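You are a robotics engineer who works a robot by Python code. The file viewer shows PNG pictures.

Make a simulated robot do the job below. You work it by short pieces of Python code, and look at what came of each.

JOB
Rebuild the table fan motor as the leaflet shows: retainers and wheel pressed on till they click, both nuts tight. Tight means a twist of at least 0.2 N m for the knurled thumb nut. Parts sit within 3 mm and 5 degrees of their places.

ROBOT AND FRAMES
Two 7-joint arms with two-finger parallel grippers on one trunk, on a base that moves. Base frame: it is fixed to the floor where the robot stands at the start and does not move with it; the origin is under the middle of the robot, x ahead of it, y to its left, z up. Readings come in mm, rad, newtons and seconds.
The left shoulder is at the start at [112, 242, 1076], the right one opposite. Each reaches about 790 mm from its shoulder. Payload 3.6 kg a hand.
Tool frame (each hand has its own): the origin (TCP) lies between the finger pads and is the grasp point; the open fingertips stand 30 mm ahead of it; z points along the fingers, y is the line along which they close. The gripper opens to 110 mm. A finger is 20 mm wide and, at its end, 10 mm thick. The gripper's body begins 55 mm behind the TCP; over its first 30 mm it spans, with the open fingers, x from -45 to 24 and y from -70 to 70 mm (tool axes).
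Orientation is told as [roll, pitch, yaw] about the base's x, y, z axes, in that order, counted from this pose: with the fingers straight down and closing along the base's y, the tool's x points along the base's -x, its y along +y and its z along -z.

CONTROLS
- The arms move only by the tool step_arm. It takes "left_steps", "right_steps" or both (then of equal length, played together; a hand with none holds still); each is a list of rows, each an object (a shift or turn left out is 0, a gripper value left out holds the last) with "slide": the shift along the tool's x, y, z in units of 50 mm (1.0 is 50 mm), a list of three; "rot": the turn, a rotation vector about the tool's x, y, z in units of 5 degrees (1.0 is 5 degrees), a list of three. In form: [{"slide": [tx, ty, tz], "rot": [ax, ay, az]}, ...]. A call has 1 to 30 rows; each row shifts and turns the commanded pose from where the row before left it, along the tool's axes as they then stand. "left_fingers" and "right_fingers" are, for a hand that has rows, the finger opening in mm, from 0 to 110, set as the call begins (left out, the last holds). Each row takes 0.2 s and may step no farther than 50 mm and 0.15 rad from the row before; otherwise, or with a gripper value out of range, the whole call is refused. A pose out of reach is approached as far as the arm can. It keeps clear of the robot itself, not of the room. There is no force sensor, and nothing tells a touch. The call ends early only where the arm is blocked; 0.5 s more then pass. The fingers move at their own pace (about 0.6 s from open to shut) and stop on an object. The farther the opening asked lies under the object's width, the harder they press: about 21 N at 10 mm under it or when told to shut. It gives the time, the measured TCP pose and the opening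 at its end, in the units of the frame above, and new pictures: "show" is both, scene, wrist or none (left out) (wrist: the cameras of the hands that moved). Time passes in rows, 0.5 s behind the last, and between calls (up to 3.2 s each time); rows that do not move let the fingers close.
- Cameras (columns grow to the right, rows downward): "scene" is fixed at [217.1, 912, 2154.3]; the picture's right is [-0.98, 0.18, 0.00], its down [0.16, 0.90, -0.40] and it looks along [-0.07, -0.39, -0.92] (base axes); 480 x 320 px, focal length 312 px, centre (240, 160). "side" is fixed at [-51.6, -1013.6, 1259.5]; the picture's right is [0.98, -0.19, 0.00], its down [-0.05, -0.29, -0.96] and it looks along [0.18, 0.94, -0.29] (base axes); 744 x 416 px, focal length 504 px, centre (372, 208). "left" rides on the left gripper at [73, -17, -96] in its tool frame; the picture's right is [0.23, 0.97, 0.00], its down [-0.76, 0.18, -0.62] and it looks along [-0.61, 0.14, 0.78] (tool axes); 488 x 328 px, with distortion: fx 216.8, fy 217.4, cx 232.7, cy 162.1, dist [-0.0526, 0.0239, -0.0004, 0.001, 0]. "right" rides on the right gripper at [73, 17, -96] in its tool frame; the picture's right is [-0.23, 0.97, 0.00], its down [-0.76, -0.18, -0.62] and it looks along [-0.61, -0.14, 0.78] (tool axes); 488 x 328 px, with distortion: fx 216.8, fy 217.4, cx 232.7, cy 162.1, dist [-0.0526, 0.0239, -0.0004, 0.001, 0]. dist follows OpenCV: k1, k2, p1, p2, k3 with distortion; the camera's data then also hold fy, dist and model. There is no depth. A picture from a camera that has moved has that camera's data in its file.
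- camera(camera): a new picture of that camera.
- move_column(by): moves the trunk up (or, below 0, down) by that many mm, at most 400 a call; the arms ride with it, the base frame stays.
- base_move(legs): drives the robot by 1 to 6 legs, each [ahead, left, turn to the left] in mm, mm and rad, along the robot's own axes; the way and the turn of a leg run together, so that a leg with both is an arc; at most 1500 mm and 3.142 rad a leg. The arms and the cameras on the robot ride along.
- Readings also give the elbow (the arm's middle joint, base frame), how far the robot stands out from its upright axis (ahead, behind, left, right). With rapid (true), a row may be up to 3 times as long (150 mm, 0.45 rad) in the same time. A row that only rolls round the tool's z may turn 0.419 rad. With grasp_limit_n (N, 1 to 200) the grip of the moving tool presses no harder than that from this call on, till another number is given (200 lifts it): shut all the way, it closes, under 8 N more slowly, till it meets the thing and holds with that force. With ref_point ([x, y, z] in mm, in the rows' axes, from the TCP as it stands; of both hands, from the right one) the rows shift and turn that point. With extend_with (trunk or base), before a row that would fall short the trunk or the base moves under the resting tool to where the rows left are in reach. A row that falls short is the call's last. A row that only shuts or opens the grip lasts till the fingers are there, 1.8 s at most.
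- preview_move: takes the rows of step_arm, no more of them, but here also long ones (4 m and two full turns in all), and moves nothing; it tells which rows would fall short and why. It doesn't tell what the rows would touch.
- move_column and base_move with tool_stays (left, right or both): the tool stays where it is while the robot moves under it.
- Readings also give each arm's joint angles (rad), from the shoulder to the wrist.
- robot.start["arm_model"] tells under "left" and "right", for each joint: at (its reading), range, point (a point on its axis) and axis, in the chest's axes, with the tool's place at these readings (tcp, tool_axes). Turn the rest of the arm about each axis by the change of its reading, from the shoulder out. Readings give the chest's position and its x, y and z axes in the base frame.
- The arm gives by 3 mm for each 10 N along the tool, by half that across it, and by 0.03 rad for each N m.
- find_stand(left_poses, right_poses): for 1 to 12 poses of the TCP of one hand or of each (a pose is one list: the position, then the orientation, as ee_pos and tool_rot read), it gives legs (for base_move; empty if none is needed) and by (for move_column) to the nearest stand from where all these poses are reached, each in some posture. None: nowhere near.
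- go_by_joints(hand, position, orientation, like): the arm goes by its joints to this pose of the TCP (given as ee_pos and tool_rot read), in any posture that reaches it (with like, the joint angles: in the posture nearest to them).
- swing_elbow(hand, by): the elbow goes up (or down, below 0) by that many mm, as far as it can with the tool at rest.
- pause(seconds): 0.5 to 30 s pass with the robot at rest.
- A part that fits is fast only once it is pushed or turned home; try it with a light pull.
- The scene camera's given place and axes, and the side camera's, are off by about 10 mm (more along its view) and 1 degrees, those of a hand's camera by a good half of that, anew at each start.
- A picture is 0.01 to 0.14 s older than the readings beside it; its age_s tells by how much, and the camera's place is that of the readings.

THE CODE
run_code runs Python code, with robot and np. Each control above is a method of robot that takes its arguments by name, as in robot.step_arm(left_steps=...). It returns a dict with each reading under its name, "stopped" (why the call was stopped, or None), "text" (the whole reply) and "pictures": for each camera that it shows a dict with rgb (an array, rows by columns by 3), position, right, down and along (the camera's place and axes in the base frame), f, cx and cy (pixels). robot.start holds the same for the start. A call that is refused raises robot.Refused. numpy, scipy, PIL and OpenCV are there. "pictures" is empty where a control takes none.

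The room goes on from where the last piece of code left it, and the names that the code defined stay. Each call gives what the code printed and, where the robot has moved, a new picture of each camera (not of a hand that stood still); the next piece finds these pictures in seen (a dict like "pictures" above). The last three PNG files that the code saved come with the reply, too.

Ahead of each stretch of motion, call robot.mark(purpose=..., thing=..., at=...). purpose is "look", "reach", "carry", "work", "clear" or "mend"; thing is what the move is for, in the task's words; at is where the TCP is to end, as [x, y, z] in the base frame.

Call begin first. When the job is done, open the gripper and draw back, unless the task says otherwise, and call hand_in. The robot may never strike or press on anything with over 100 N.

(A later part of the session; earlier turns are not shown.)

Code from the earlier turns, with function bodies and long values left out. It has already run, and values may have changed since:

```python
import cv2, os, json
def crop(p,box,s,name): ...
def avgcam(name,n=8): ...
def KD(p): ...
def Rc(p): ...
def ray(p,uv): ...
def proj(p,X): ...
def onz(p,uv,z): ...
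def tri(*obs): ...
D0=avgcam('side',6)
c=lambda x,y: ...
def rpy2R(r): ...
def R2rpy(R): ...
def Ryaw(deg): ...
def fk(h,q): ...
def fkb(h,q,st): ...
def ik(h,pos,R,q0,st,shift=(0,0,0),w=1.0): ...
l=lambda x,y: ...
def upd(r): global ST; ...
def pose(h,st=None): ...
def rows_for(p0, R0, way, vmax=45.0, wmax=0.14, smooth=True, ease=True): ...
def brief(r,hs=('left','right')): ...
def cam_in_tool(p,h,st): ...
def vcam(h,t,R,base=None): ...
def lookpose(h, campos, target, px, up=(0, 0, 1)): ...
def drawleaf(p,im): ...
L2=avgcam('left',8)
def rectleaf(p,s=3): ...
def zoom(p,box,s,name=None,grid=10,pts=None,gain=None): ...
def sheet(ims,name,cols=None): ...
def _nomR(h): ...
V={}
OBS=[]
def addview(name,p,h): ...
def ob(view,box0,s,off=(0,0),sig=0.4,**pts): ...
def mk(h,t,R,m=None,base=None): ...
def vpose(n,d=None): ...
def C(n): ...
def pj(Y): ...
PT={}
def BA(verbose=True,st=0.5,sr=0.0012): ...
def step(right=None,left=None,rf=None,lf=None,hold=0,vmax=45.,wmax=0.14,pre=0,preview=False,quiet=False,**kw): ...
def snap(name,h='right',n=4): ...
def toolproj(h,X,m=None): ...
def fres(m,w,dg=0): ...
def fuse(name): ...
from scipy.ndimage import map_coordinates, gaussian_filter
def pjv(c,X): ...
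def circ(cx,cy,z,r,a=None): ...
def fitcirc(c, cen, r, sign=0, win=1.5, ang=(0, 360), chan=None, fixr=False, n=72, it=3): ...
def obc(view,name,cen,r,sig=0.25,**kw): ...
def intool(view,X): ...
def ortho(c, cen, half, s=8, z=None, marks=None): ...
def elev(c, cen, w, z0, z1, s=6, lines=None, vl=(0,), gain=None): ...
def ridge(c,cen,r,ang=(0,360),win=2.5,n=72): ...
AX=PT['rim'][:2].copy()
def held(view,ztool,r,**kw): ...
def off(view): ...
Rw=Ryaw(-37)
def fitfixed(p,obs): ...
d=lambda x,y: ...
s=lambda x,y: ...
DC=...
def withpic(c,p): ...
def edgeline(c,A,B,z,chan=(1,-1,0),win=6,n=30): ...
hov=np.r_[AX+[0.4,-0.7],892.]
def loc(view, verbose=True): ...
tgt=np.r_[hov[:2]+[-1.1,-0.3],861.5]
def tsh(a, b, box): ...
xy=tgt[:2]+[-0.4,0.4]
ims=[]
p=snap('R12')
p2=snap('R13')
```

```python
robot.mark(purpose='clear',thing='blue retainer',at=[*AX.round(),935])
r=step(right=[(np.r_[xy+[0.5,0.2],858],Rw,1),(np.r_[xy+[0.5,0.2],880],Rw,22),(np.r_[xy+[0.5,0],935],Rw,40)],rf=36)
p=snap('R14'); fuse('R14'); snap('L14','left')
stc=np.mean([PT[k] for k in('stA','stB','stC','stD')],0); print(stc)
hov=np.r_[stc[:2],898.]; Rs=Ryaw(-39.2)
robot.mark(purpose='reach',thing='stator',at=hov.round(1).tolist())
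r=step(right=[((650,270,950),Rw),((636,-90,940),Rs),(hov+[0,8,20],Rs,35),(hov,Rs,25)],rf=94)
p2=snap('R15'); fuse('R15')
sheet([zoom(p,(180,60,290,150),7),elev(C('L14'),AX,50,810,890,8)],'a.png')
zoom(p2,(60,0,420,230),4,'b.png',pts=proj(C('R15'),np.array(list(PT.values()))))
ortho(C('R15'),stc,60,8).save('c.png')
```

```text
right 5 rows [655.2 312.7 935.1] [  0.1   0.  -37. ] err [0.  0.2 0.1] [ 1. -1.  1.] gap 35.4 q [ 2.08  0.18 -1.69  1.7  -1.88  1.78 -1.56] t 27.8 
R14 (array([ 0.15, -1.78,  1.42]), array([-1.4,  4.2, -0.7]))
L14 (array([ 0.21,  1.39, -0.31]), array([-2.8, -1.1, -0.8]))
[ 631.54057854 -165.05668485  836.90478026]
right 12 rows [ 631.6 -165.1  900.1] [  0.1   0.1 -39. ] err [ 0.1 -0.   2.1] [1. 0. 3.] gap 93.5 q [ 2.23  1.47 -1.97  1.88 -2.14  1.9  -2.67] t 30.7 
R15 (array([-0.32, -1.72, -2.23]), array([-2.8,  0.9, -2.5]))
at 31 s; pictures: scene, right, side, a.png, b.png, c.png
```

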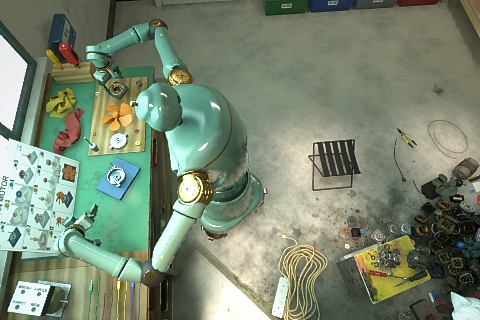

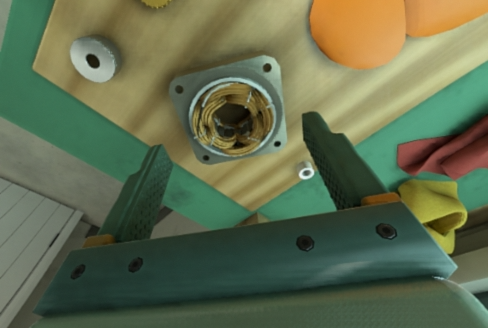

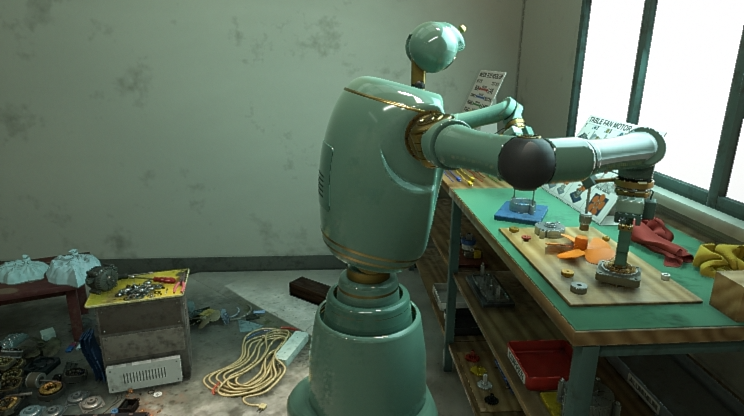

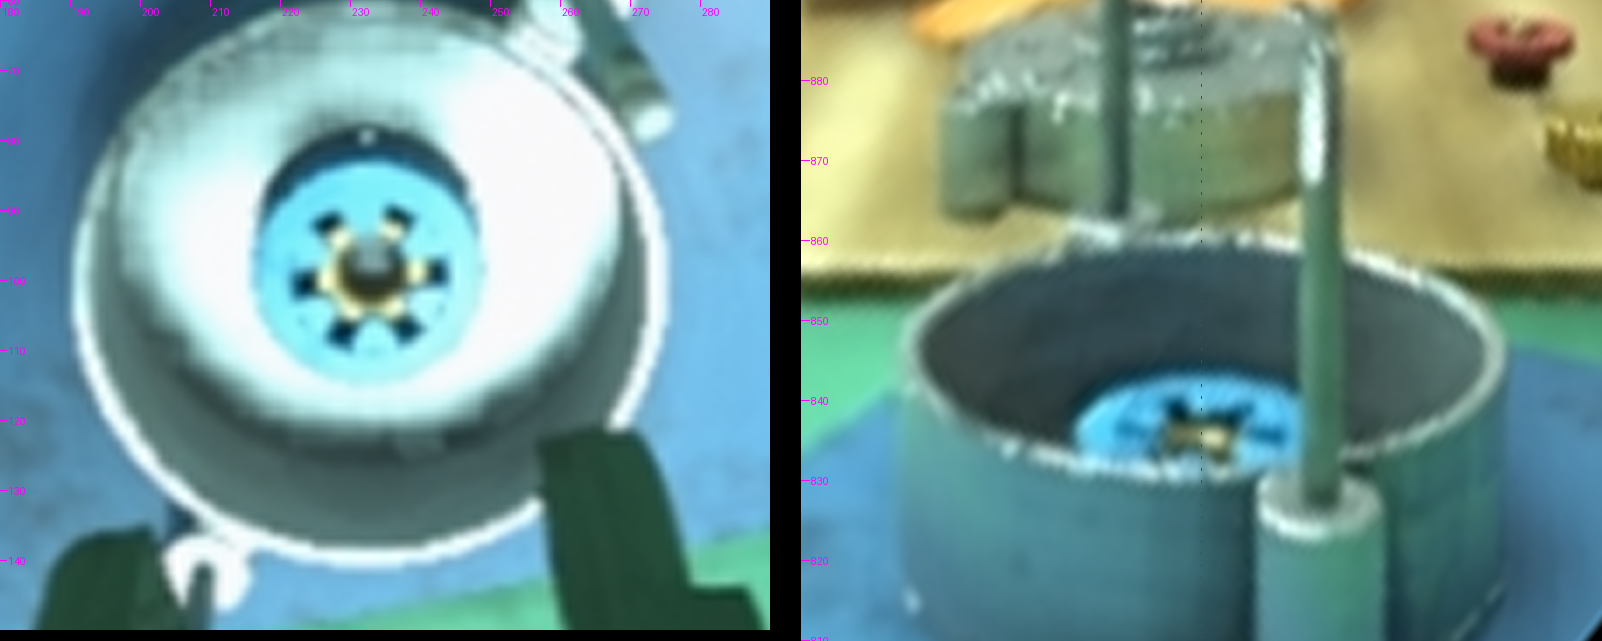

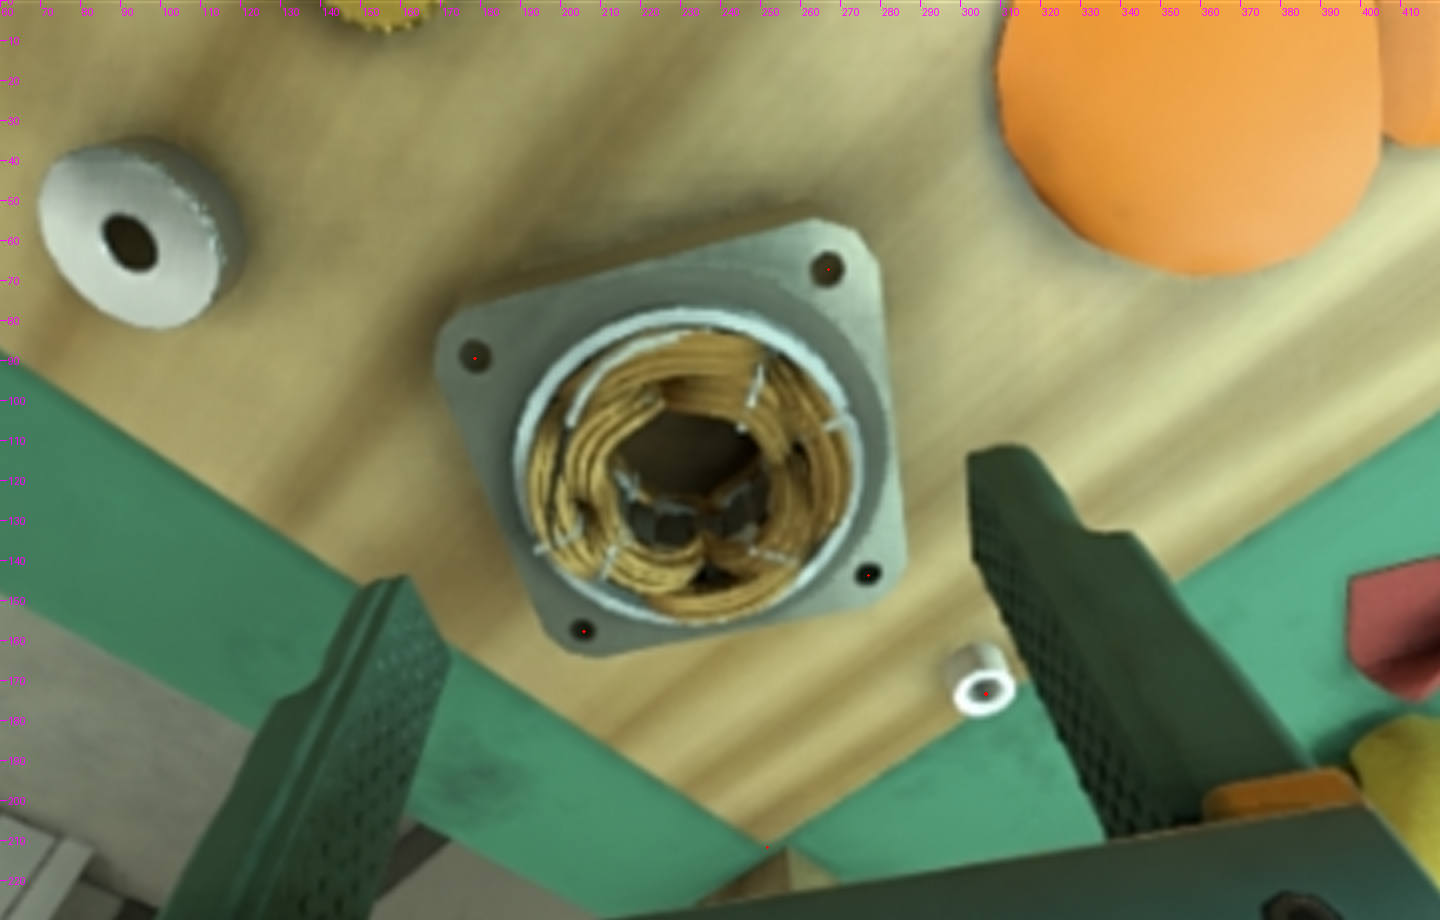

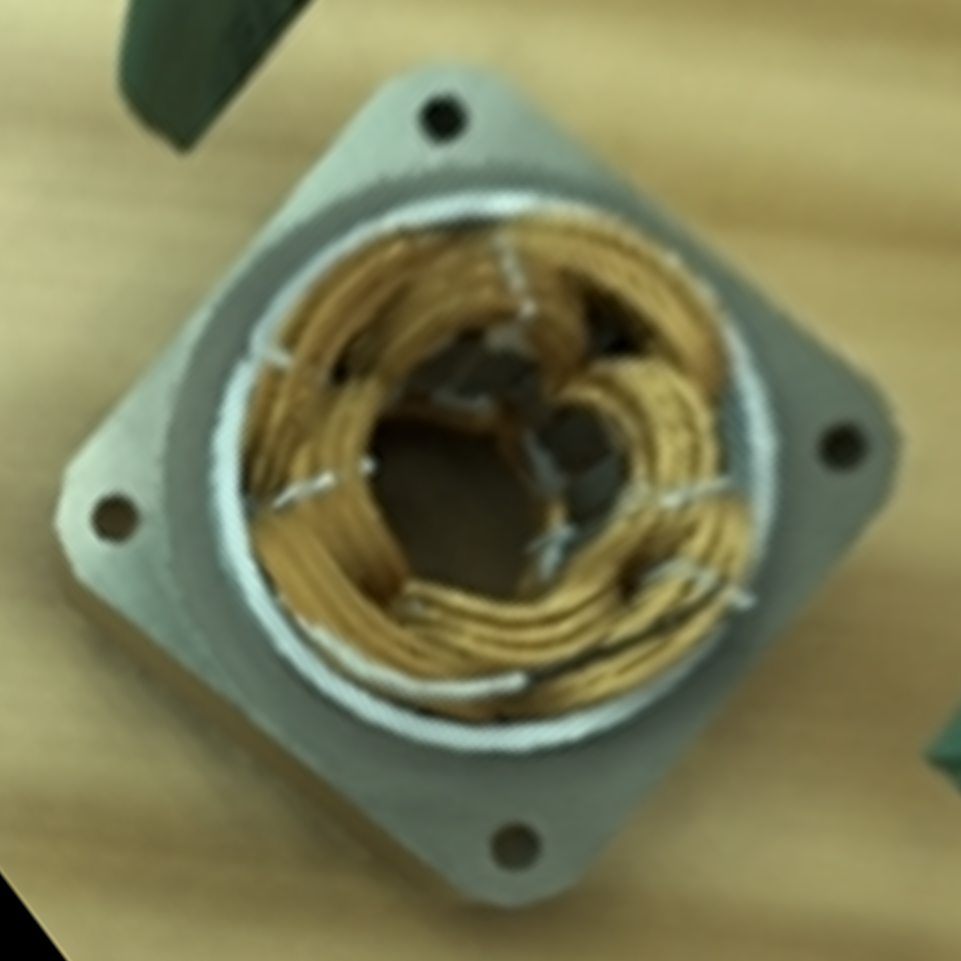

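```python
for k in('stA','stB','stC','stD'): obc('R15',k,PT[k],3,sign=1,win=1.2)
ob('R15',(60,0),4,sig=0.4,grey=(130,243),white=(984,690))
X,rr,e,fr=ridge(C('R14'),PT['rim'],36.75); OBS.append(('R14','rim',pjv(C('R14'),X),0.35))
ob('R14',(180,60),7,sig=0.4,sLt=(654,119),sRb=(205,572))
BA(['stA','stB','stC','stD','grey','white','rim','sLt','sRt'],st=0.6); print(off('R15'))
L3=V['L3']['p']; L3a=avgcam('left',8)
sheet([zoom(L3a,(340,70,488,290),5,grid=0).rotate(180),zoom(L2,(315,50,400,140),10,grid=0).rotate(180)],'a.png')
sheet([elev(withpic(DC,D0),stc,60,800,870,6),elev(C('R1'),stc,60,780,890,6)],'b.png')
```

```text
R15 stA [ 585.66 -169.44  836.92] r 3.03 e 0.09 1.0
R15 stB [ 626.74 -119.37  836.91] r 2.97 e 0.06 1.0
R15 stC [ 676.63 -160.39  836.93] r 2.89 e 0.07 1.0
R15 stD [ 635.61 -210.37  836.86] r 2.9 e 0.08 1.0
rms px 0.22 big []
mount R [ 5.8  1.6  1.2 -0.5 -0.7 -9.5] [0.3 0.2 0.3 1.9 1.3 1.2]  L [ 5.  -3.7 -2.7  0.7 -4.2  2. ] [1.2 1.2 1.5 3.2 2.9 2.9]
grey [ 524.4 -194.2  824.7] [0.6 0.7 1.1] 2
stA [ 585.8 -169.6  836.8] [0.5 0.5 0.6] 3
stB [ 627.  -119.4  836.8] [0.4 0.4 0.7] 3
stC [ 677.  -160.5  836.8] [0.5 0.5 0.6] 4
stD [ 635.9 -210.6  836.8] [0.5 0.7 0.7] 3
white [ 736.9 -173.8  822.4] [0.6 0.7 0.8] 4
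sRt [662.4 267.4 895.5] [0.5 0.5 0.7] 2
sLt [649.4 359.  895.5] [0.4 0.3 0.6] 6
rim [655.8 313.1 847.4] [0.4 0.4 0.6] 6
[ 0.05573064 -0.59481029  0.95722922]
at 31 s; pictures: a.png, b.png
```

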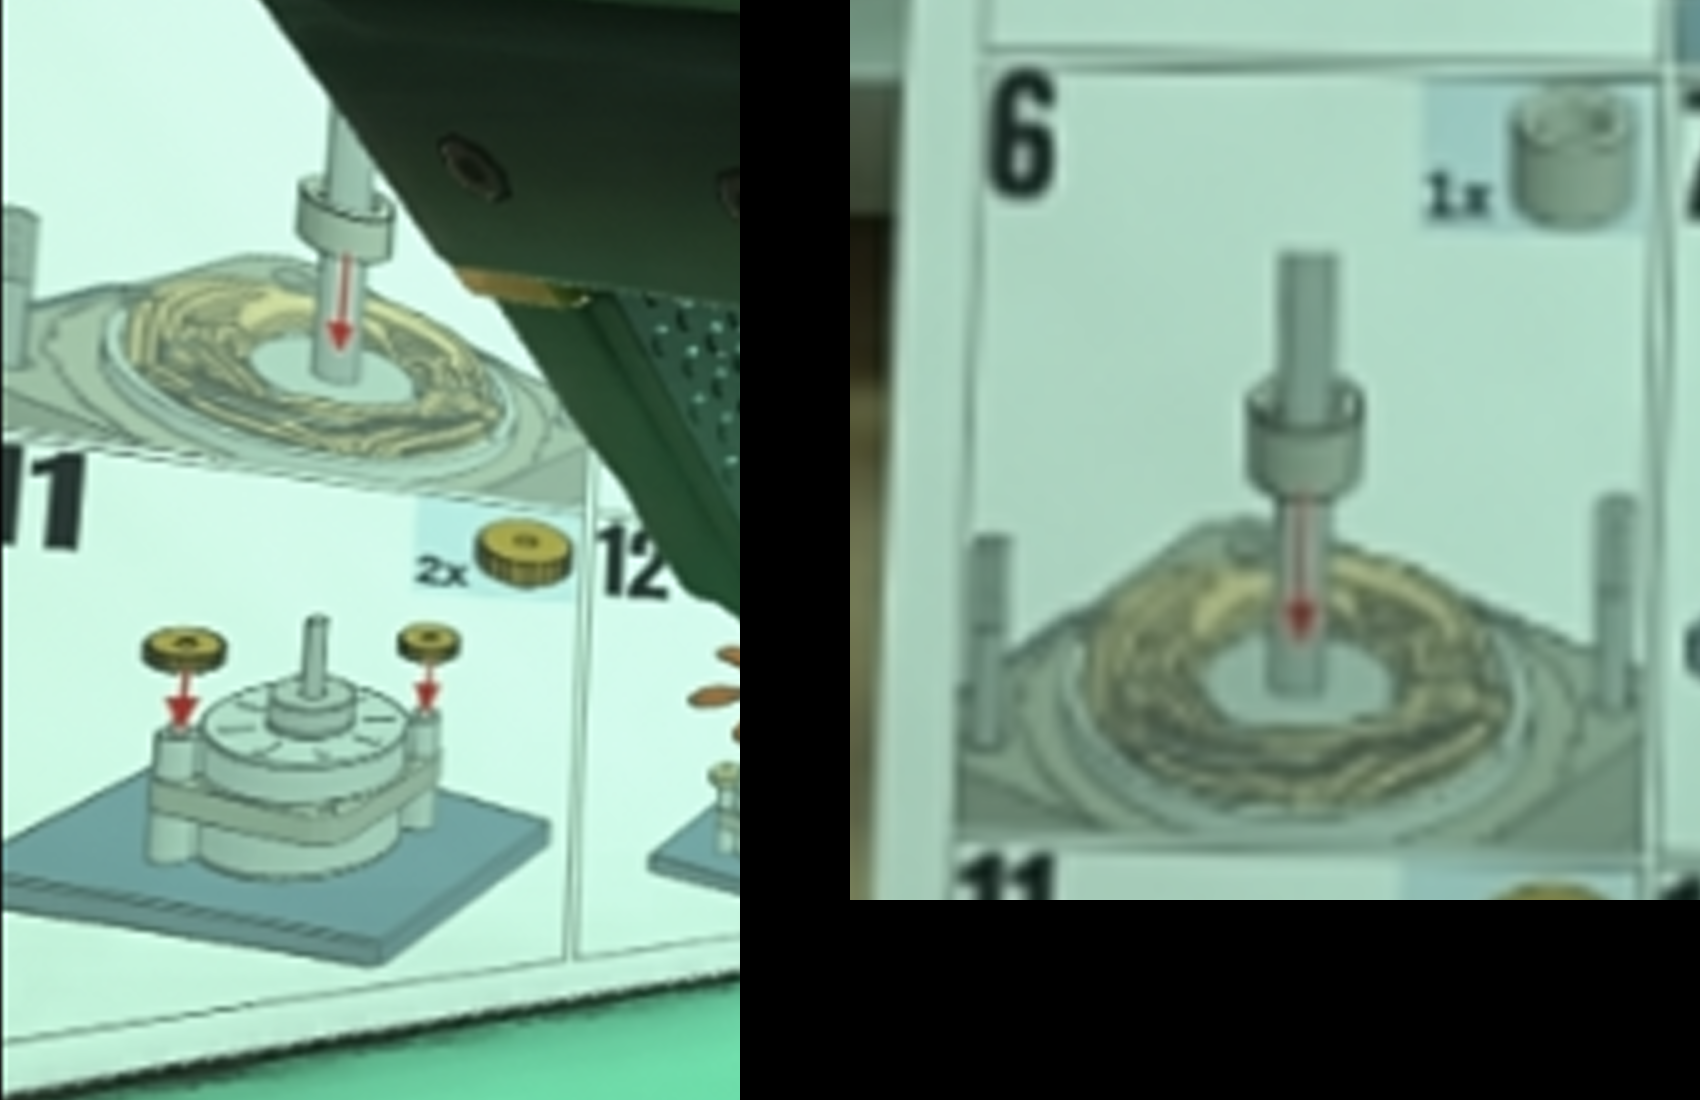

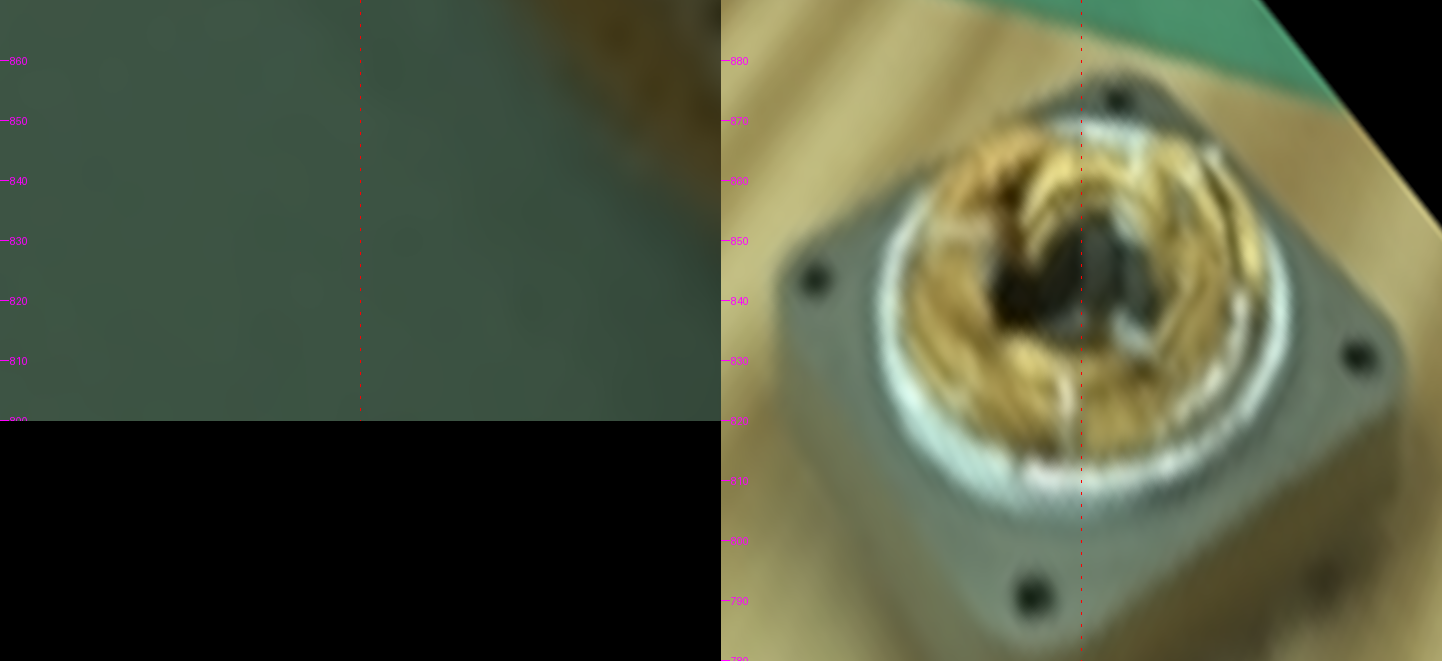

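```python
def pjv(c,X):
    Y=(np.array(X,float)-c['position'])@np.array([c['right'],c['down'],c['along']]).T
    if 'dist' in c: return pj(Y)
    return Y[...,:2]/Y[...,2:]*c['f']+[c['cx'],c['cy']]
stc=np.mean([PT[k] for k in('stA','stB','stC','stD')],0)
a1=np.degrees(np.arctan2(*(PT['stC']-PT['stA'])[[1,0]])); a2=np.degrees(np.arctan2(*(PT['stB']-PT['stD'])[[1,0]]))
ys=(a1+a2-90)/2-45; print(stc,a1,a2,ys)
elev(withpic(DC,D0),stc,60,795,865,8).save('b.png')
Rs=Ryaw(ys-0.1)
g=np.r_[stc[:2]-off('R15')[:2],851.5]
robot.mark(purpose='reach',thing='stator',at=g.round(1).tolist())
r=step(right=[(g+[0,0,14],Rs,32),(g,Rs,14)])
p=snap('R16'); fuse('R16')
for k in('stA','stB','stC','stD'): print(intool('R16',obc('R16',k,PT[k],3,sign=1,win=1.5)))
zoom(p,(110,50,380,230),5,'a.png')
```

```text
[ 631.41655557 -165.02846686  836.80589927] 5.682139744784802 95.57637261604019 -39.3707438195875
right 3 rows [ 630.7 -163.5  853.4] [ -0.1  -0.1 -39.6] err [-0.7  0.9  1.9] [-2.  1. -3.] gap 93.5 q [ 2.12  1.46 -2.    1.88 -2.11  1.72 -2.57] t 31.6 
R16 (array([ 0.63, -1.88, -1.3 ]), array([1.9, 2. , 0.4]))
R16 stA [ 584.97 -169.58  836.82] r 3.04 e 0.05 1.0
[ 32.2948945  -33.36176772  15.56032006]
R16 stB [ 626.17 -119.4   836.8 ] r 3.05 e 0.05 1.0
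[32.51142273 31.57229744 15.5051296 ]
R16 stC [ 676.29 -160.66  836.85] r 2.91 e 0.06 1.0
[-32.40122482  31.70149341  15.44047008]
R16 stD [ 635.08 -210.89  836.75] r 2.9 e 0.1 1.0
[-32.64706883 -33.26841693  15.61325228]
at 32 s; pictures: scene, right, side, b.png, a.png
```

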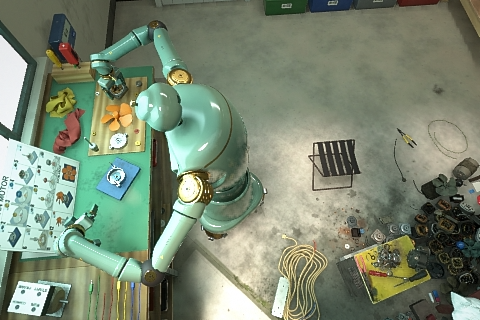

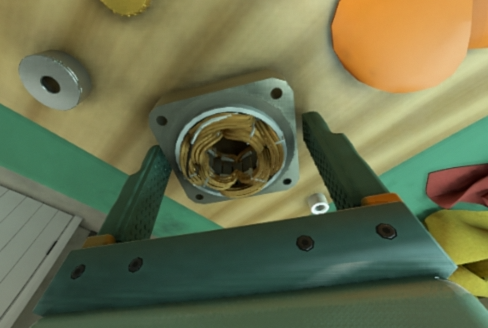

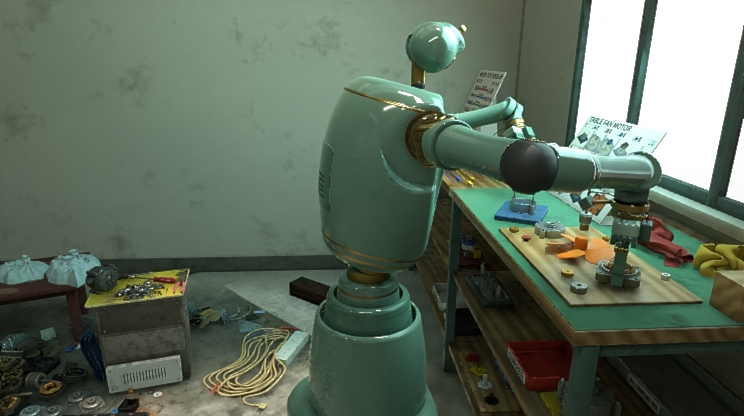

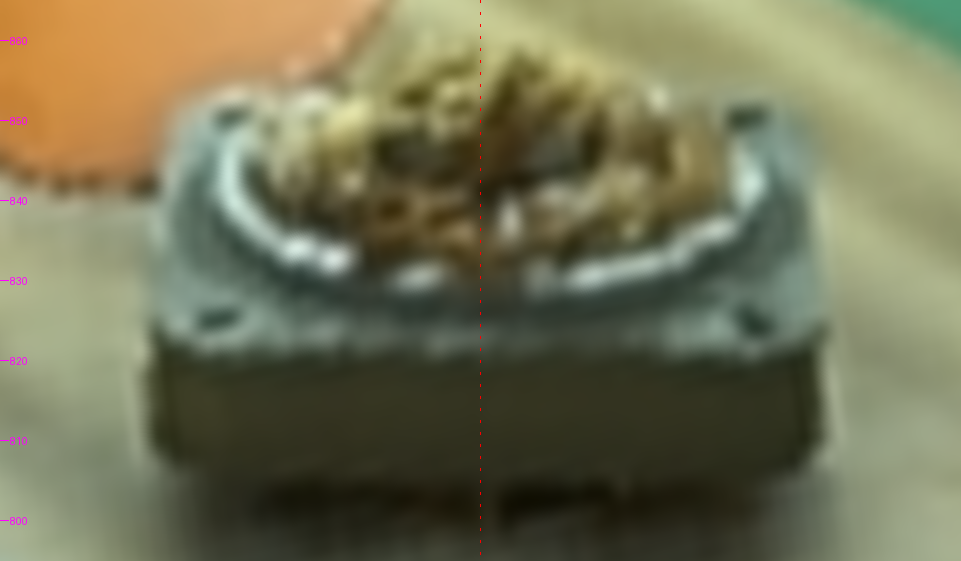

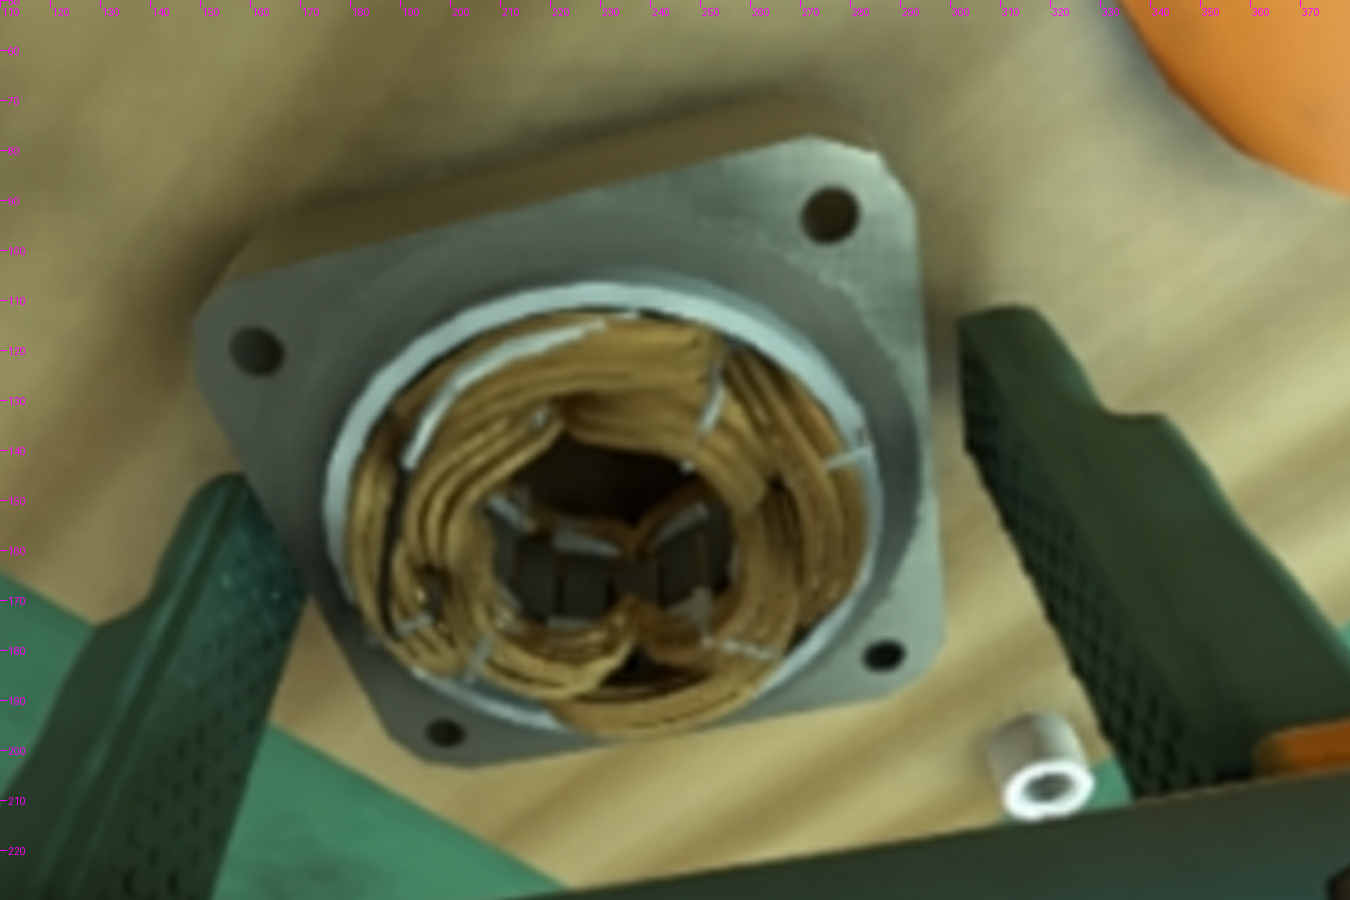

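```python
r=step(right=[],rf=0,hold=1)
assert 72<r['right_finger_gap']<84
sa=np.degrees(np.arctan2(*(PT['sLt']-PT['sRt'])[[1,0]])); print(sa)
Rw=Ryaw(sa-135)
hov=np.r_[AX+[-0.2,-0.6],943.]
robot.mark(purpose='carry',thing='stator',at=hov.round(1).tolist())
r=step(right=[(g+[0,0,30],Rs,20),((633,-130,935),Rs,35),((640,20,965),Rw,40),((652,270,965),Rw,40),(hov+[0,-5,14],Rw,25),(hov,Rw,15)])
p=snap('R17'); fuse('R17'); snap('L17','left')
t,R=vpose('R17'); H={}
for k,(a,b) in dict(A=(1,-1),B=(1,1),C=(-1,1),D=(-1,-1)).items():
    X,rr,e,fr=fitcirc(C('R17'),t+R@np.array([32.4*a,32.4*b,15.5]),3,win=1.5); H[k]=X; print(k,X.round(2),intool('R17',X).round(2),round(rr,2),round(e,2))
print(PT['sLt'],PT['sRt'])
zoom(p,(110,20,380,230),5,'a.png',pts=pjv(C('R17'),np.array([PT[k] for k in('sLt','sLb','sRt')]+list(H.values()))))
elev(C('L17'),AX,65,830,950,8,lines=[(*PT['sLt'],2.5),(*PT['sRt'],2.5),(*H['B'],3),(*H['D'],3)]).save('b.png')
```

```text
right 1 rows [ 630.3 -164.2  853.5] [ -0.1  -0.1 -39.6] err [-1.1  0.2  2. ] [-2.  1. -3.] gap 82.4 q [ 2.12  1.46 -2.    1.88 -2.11  1.72 -2.57] t 32.5 
98.10479620344888
right 16 rows [655.  314.  942.7] [ -0.3   0.1 -36.7] err [-0.6  1.5 -0.3] [-4.  4.  3.] gap 82.4 q [ 2.08  0.18 -1.67  1.68 -1.9   1.81 -1.58] t 36.2 
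R17 (array([ 0.27, -1.18, -0.53]), array([-3.2,  2.1, -1.7]))
L17 (array([-0.93,  0.1 , -1.71]), array([-1.3, -3.4,  3.3]))
A [610.24 306.15 927.32] [ 31.88 -32.47  15.5 ] 3.0 0.05
B [648.88 358.12 926.97] [32.09 32.28 15.5 ] 3.03 0.05
C [700.85 319.42 926.93] [-32.7   32.44  15.5 ] 2.94 0.08
D [662.18 267.52 927.28] [-32.85 -32.28  15.5 ] 2.82 0.09
[649.38009504 358.98599912 895.48084054] [662.41844665 267.42870872 895.51545814]
at 36 s; pictures: scene, right, side, a.png, b.png
```

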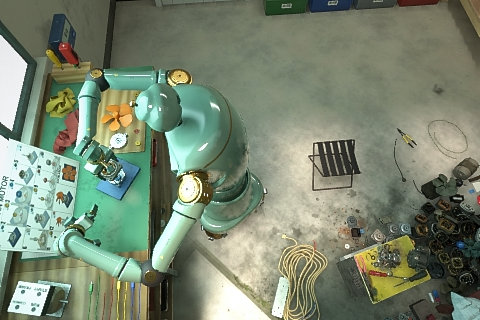

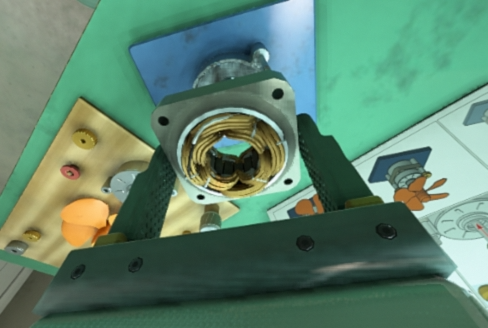

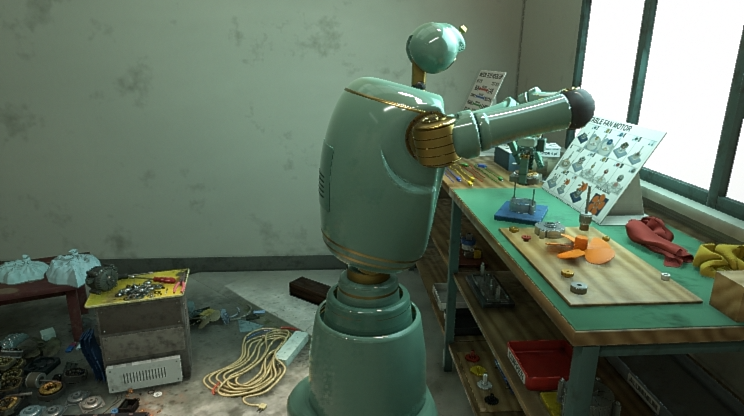

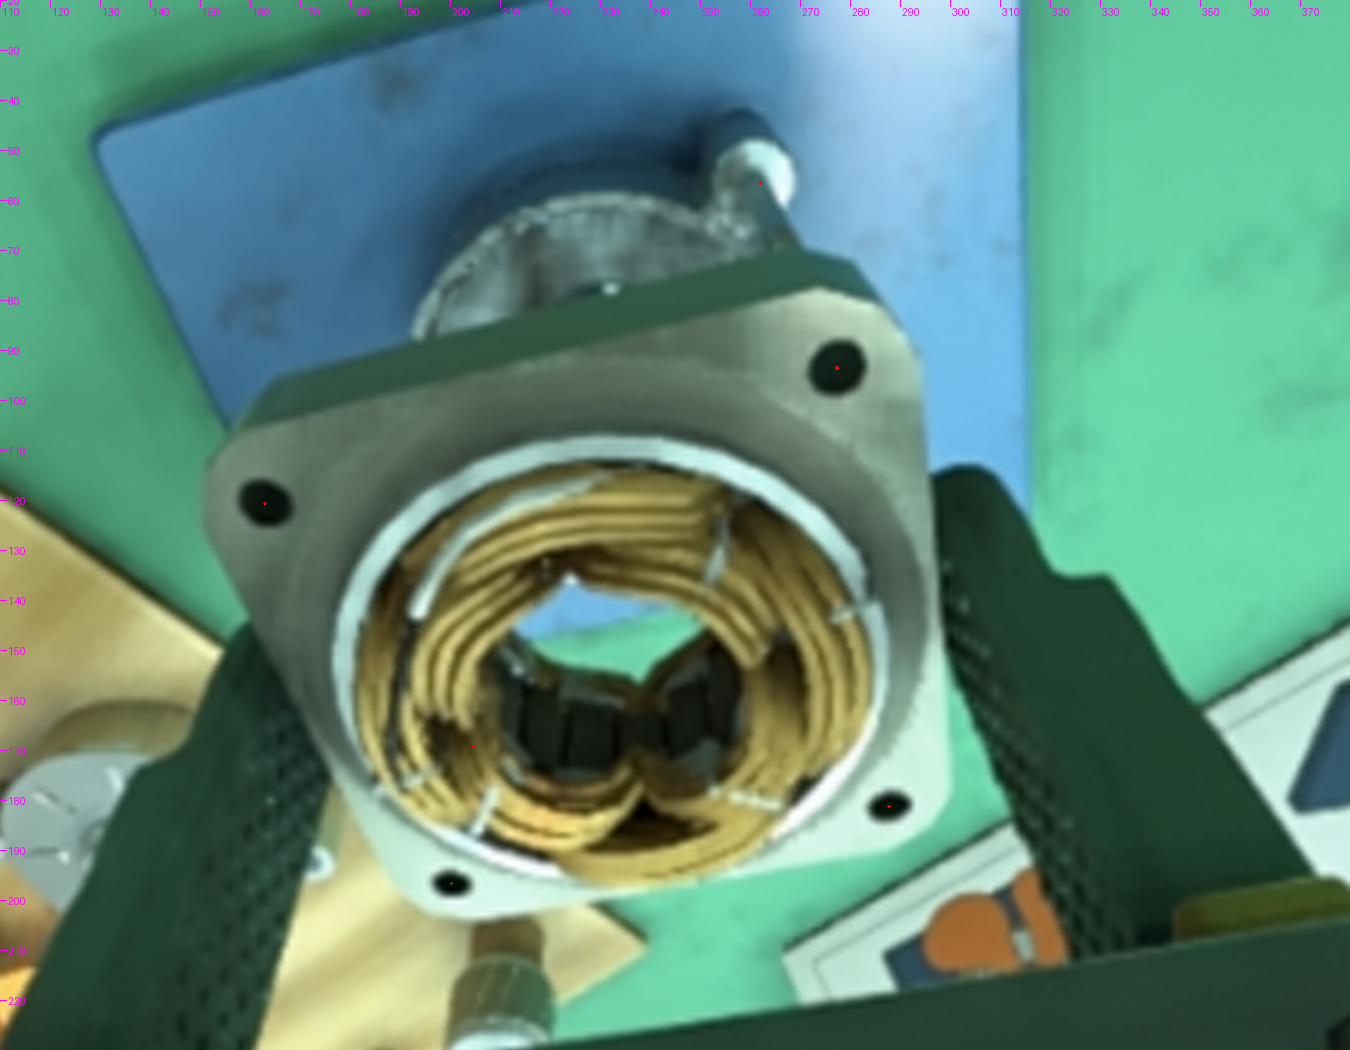

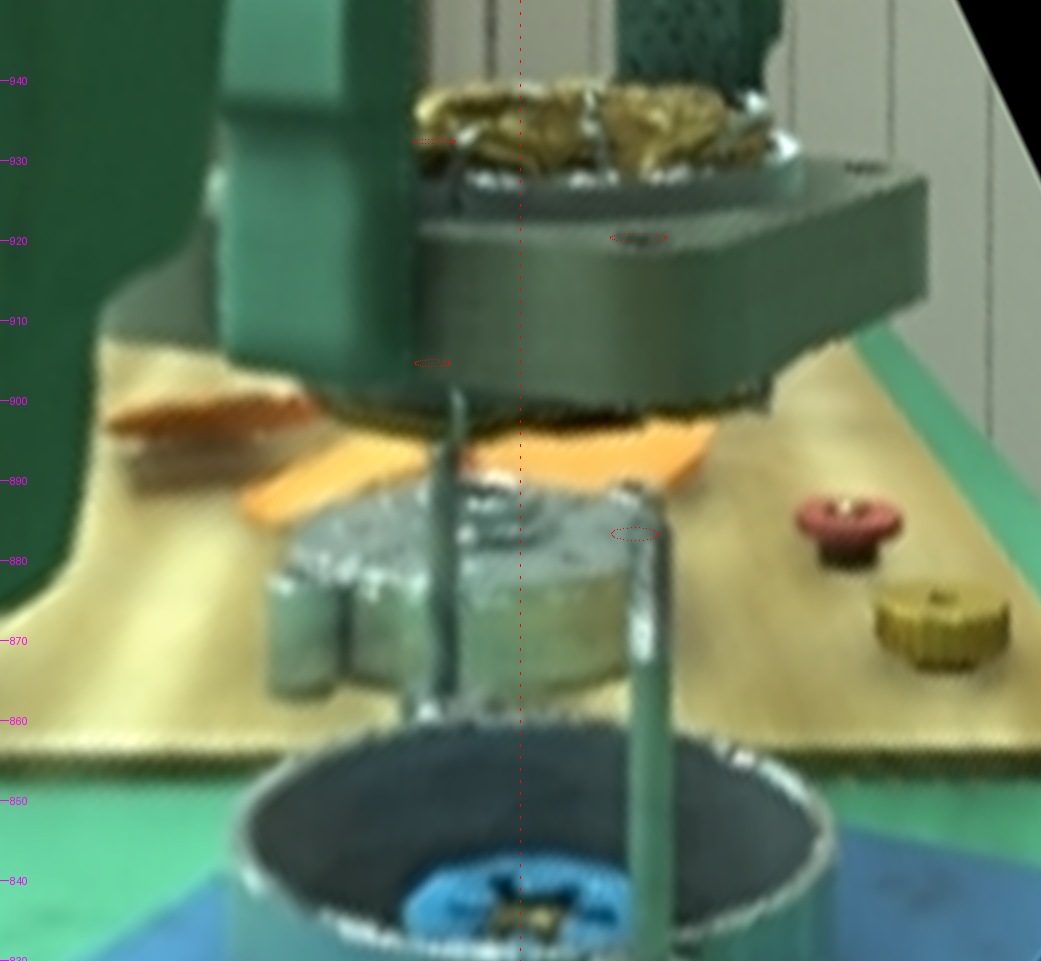

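```python
LREF=V['L14']['p']
def CL(p,verbose=True):
    # left camera at its calibrated pose, picture shifted onto the reference by the still background
    sh=tsh(V['L3']['p'],p,(15,0,70,45)); sh2=tsh(V['L3']['p'],p,(140,0,200,90))
    if verbose: print('left drift',sh,sh2)
    d_=(sh[0]+sh2[0])/2
    q=dict(C('L3')); q['rgb']=cv2.warpAffine(p['rgb'],np.array([[1,0,d_[0]],[0,1,d_[1]]],np.float32),(488,328),flags=cv2.INTER_CUBIC|cv2.WARP_INVERSE_MAP,borderMode=cv2.BORDER_REPLICATE); return q
def lsnap(n=4,verbose=True): return CL(avgcam('left',n),verbose)
cl=CL(V['L17']['p'])
elev(cl,AX,65,830,950,8,lines=[(*PT['sLt'],2.2),(*PT['sRt'],2.2),(*H['B'],3),(*H['A'],3)]).save('b.png')
p=V['R17']['p']; P_=lambda k:pjv(C('R17'),PT[k])
sheet([zoom(p,(*(P_(k)-14),*(P_(k)+14)),14,pts=P_(k)) for k in('sLb','nut2','redpeg','nut1','grey','ear1')],'a.png',3)
print({k:(P_(k)-14).astype(int) for k in('sLb','nut2','redpeg','nut1','grey','ear1')})
```

```text
left drift (array([-0.3 , -0.06]), 0.868) (array([-0.18, -0.02]), 0.985)
{'sLb': array([248,  42]), 'nut2': array([ 68, 127]), 'redpeg': array([ 55, 159]), 'nut1': array([ 15, 224]), 'grey': array([  0, 236]), 'ear1': array([ 91, 176])}
at 36 s; pictures: b.png, a.png
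```

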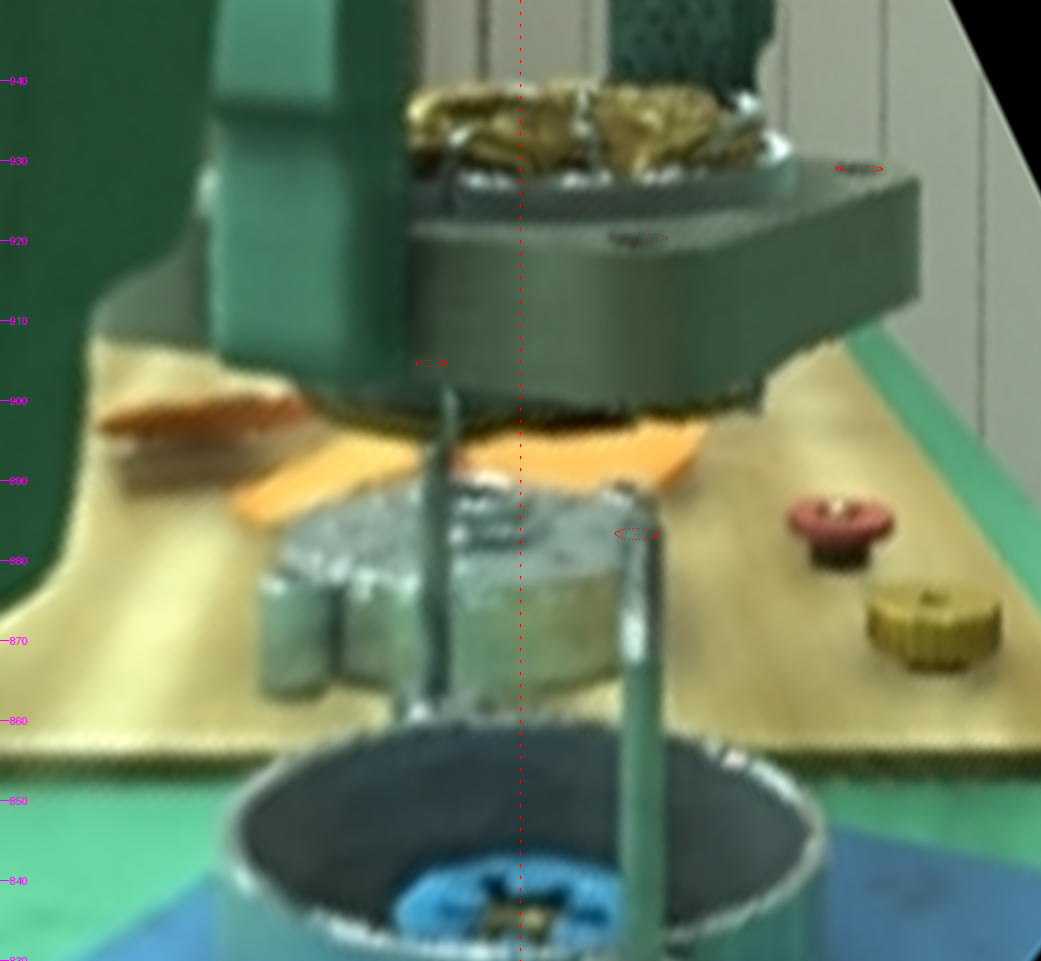

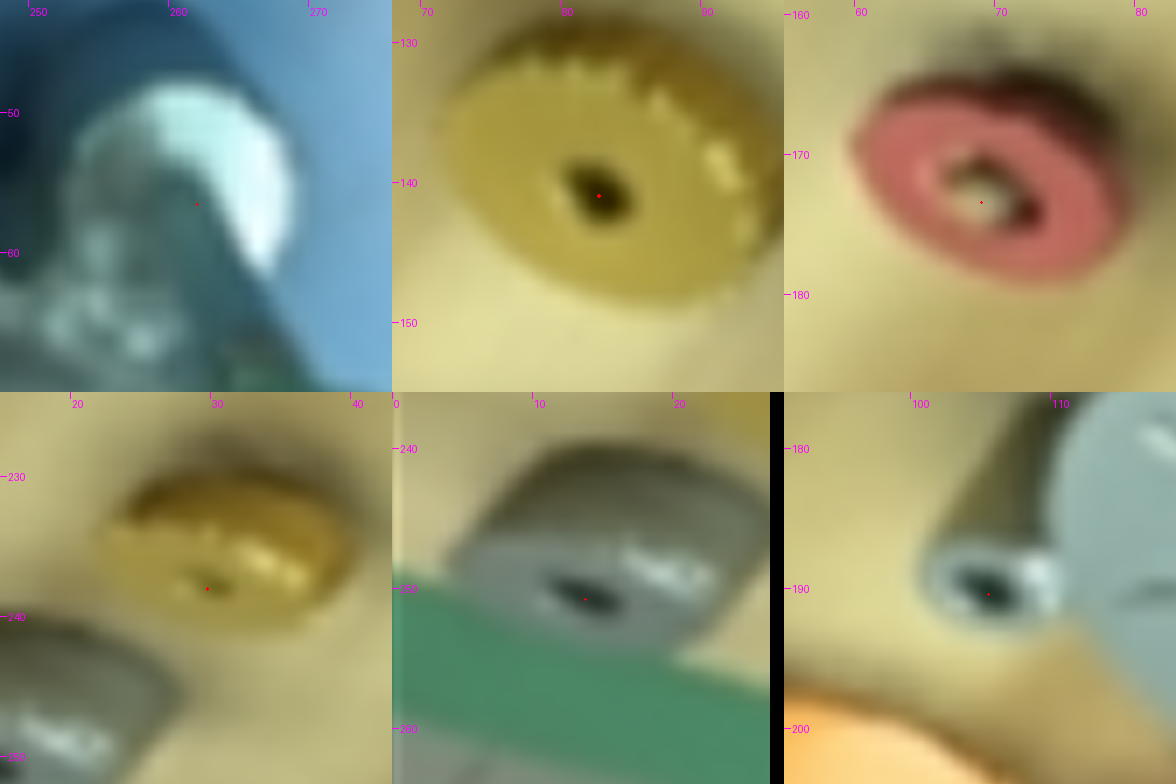

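```python
def rodoff(c,xy,z0,z1,r,win=2.0,prof=False):
    # lateral offset (mm, to the viewer's right) and radius of an upright rod
    d=np.r_[np.array(xy[:2])-c['position'][:2],0]; d/=np.linalg.norm(d); e=np.array([d[1],-d[0],0])
    k=np.arange(-(r+win+1),r+win+1,0.05); zz=np.linspace(z0,z1,25)
    X=np.r_[xy[:2],0]+k[None,:,None]*e+zz[:,None,None]*np.array([0,0,1.])
    m=pjv(c,X); I=np.stack([map_coordinates(c['rgb'][...,i].astype(float),[m[...,1],m[...,0]],order=3) for i in range(3)],-1)
    G=np.median(np.linalg.norm(np.gradient(I,axis=1),axis=2),0); G=gaussian_filter(G,3)
    best=max((G[i]*G[j],i,j) for i in range(len(k)) if abs(k[i]+r)<win for j in range(len(k)) if abs(k[j]-k[i]-2*r)<0.9)
    a,b=k[best[1]],k[best[2]]
    return (a+b)/2,(b-a)/2,e
for v,z0,z1 in[('R1',860,885),('R4',860,875),('R5',855,875),('R9',860,875),('R10',855,875),('R14',860,875),('R17',855,868),('L1',860,885),('L0',852,865),('L3',862,878)]:
    o,rr,e=rodoff(C(v),PT['sLt'],z0,z1,2.2); print('L',v,round(o,2),round(rr,2),e.round(2))
for v,z0,z1 in[('R0',855,870),('R1',855,875),('R14',852,870),('L1',852,860),('L0',852,865),('L3',852,875)]:
    o,rr,e=rodoff(C(v),PT['sRt'],z0,z1,2.2); print('R',v,round(o,2),round(rr,2),e.round(2))
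sheet([ortho(C(v),PT['sLb'],14,12,marks=[(*PT['sLb'][:2],7.3),(*PT['sLb'][:2],2.2)]) for v in('R1','R4','R5','R9','R10','R14','R17','L1')],'a.png',4)
sheet([ortho(C(v),PT['sRb'],14,12,marks=[(*PT['sRb'][:2],7.3),(*PT['sRb'][:2],2.2)]) for v in('R0','R1','R14','L0','L1')],'b.png',5)
```

```text
L R1 -0.6 2.05 [ 0.83 -0.55  0.  ]
L R4 1.2 2.65 [-0.36 -0.93  0.  ]
L R5 0.27 2.32 [-0.35 -0.94  0.  ]
L R9 1.65 2.65 [-0.35 -0.94  0.  ]
L R10 0.67 2.37 [-0.34 -0.94  0.  ]
L R14 0.67 2.22 [-0.32 -0.95  0.  ]
L R17 1.1 2.15 [-0.34 -0.94  0.  ]
L L1 0.3 1.95 [-0.79 -0.61  0.  ]
L L0 0.22 1.77 [ 0.31 -0.95  0.  ]
L L3 0.25 2.2 [-0.98  0.18  0.  ]
R R0 -0.83 1.77 [ 0.77 -0.64  0.  ]
R R1 -0.3 1.95 [ 0.52 -0.85  0.  ]
R R14 -0.23 1.77 [-0.88 -0.48  0.  ]
R L1 0.05 2.05 [-0.87 -0.5   0.  ]
R L0 0.15 1.95 [ 0.05 -1.    0.  ]
R L3 0.97 1.77 [-1.   0.1  0. ]
at 36 s; pictures: a.png, b.png
```

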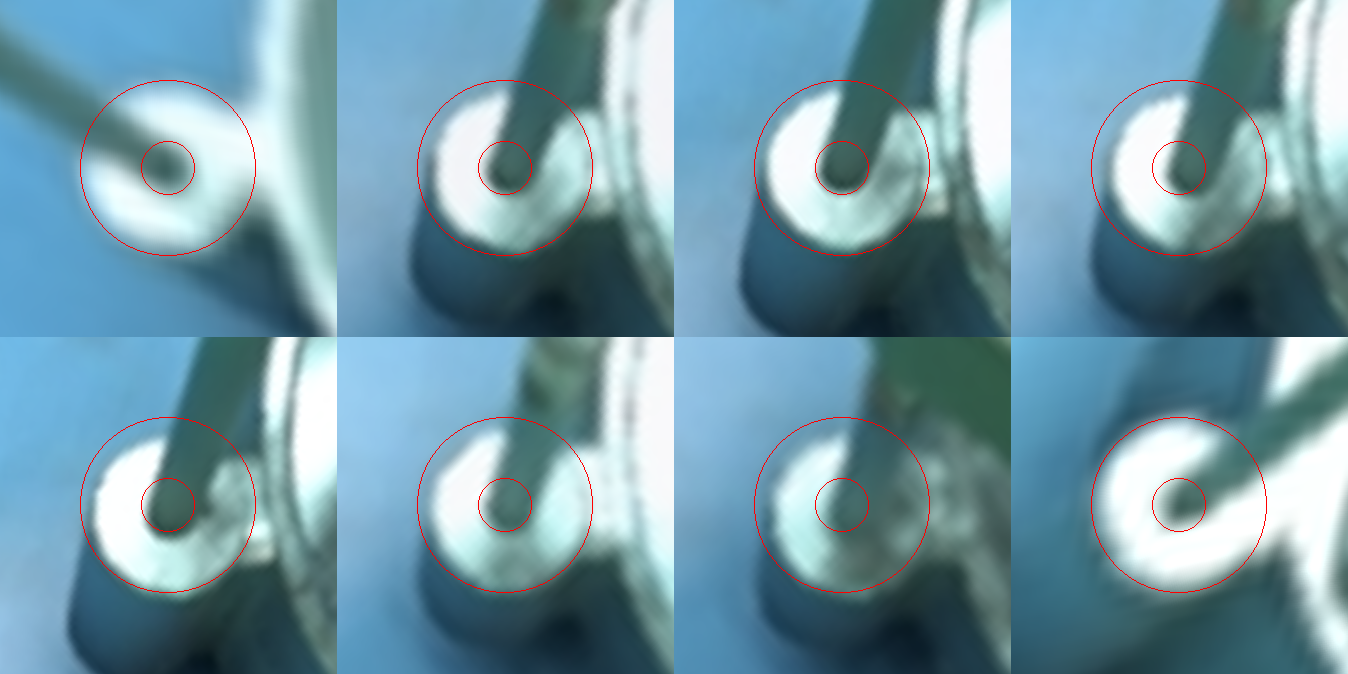

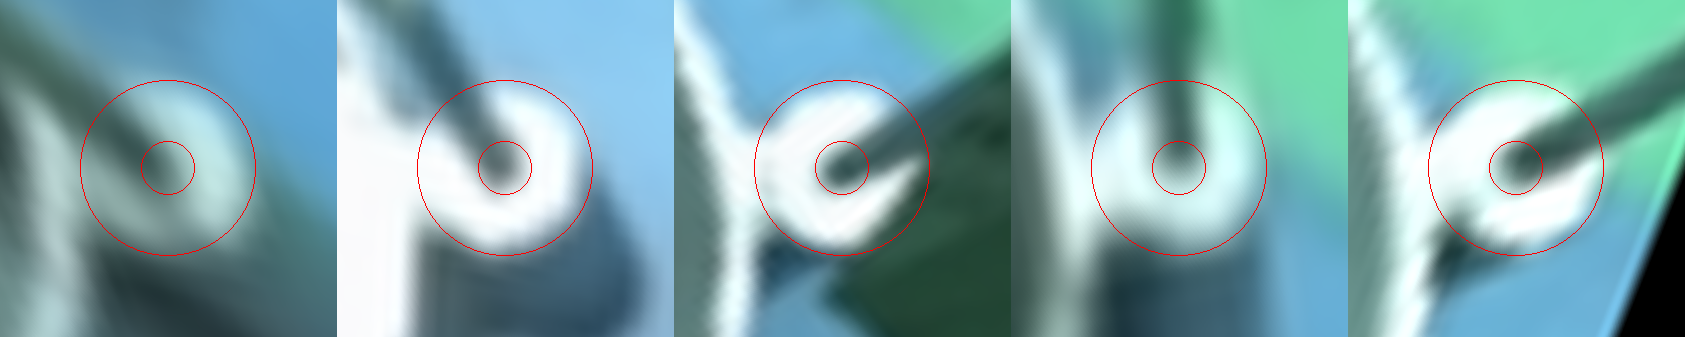

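```python
Rw=Ryaw(sa-135-0.3); xy=hov[:2]+[-0.2,0.0]
robot.mark(purpose='carry',thing='stator',at=[*xy.round(1),879])
r=step(right=[(np.r_[xy,931],Rw,12),(np.r_[xy,921],Rw,4)])
p=snap('R18'); fuse('R18'); cl=lsnap()
t,R=vpose('R18'); H={}
for k,(a,b) in dict(A=(1,-1),B=(1,1),C=(-1,1),D=(-1,-1)).items():
    X,rr,e,fr=fitcirc(C('R18'),t+R@np.array([32.4*a,32.4*b,15.5]),3,win=1.5); H[k]=X; print(k,X.round(2),intool('R18',X).round(2),round(rr,2),round(e,2))
elev(cl,AX,65,830,950,8,lines=[(*PT['sLt'],2.2),(*PT['sRt'],2.2),(*H['B'],3),(*H['A'],3)]).save('b.png')
```

```text
right 4 rows [655.3 313.1 921.3] [ -0.2  -0.2 -37.3] err [-0.1  0.6  0.3] [-5.  0. -2.] gap 82.4 q [ 2.04  0.18 -1.69  1.7  -1.93  1.77 -1.54] t 37.2 
R18 (array([ 0.18, -0.92,  0.78]), array([0.2, 0.2, 0.6]))
left drift (array([-0.31,  0.02]), 0.869) (array([-0.3 ,  0.05]), 0.982)
A [610.37 306.   905.98] [ 31.87 -32.46  15.5 ] 3.0 0.04
B [649.39 357.66 905.81] [32.08 32.28 15.5 ] 3.02 0.05
C [701.07 318.58 905.94] [-32.71  32.46  15.5 ] 2.94 0.08
D [661.99 266.97 906.11] [-32.85 -32.28  15.5 ] 2.81 0.1
at 37 s; pictures: scene, right, side, b.png
```

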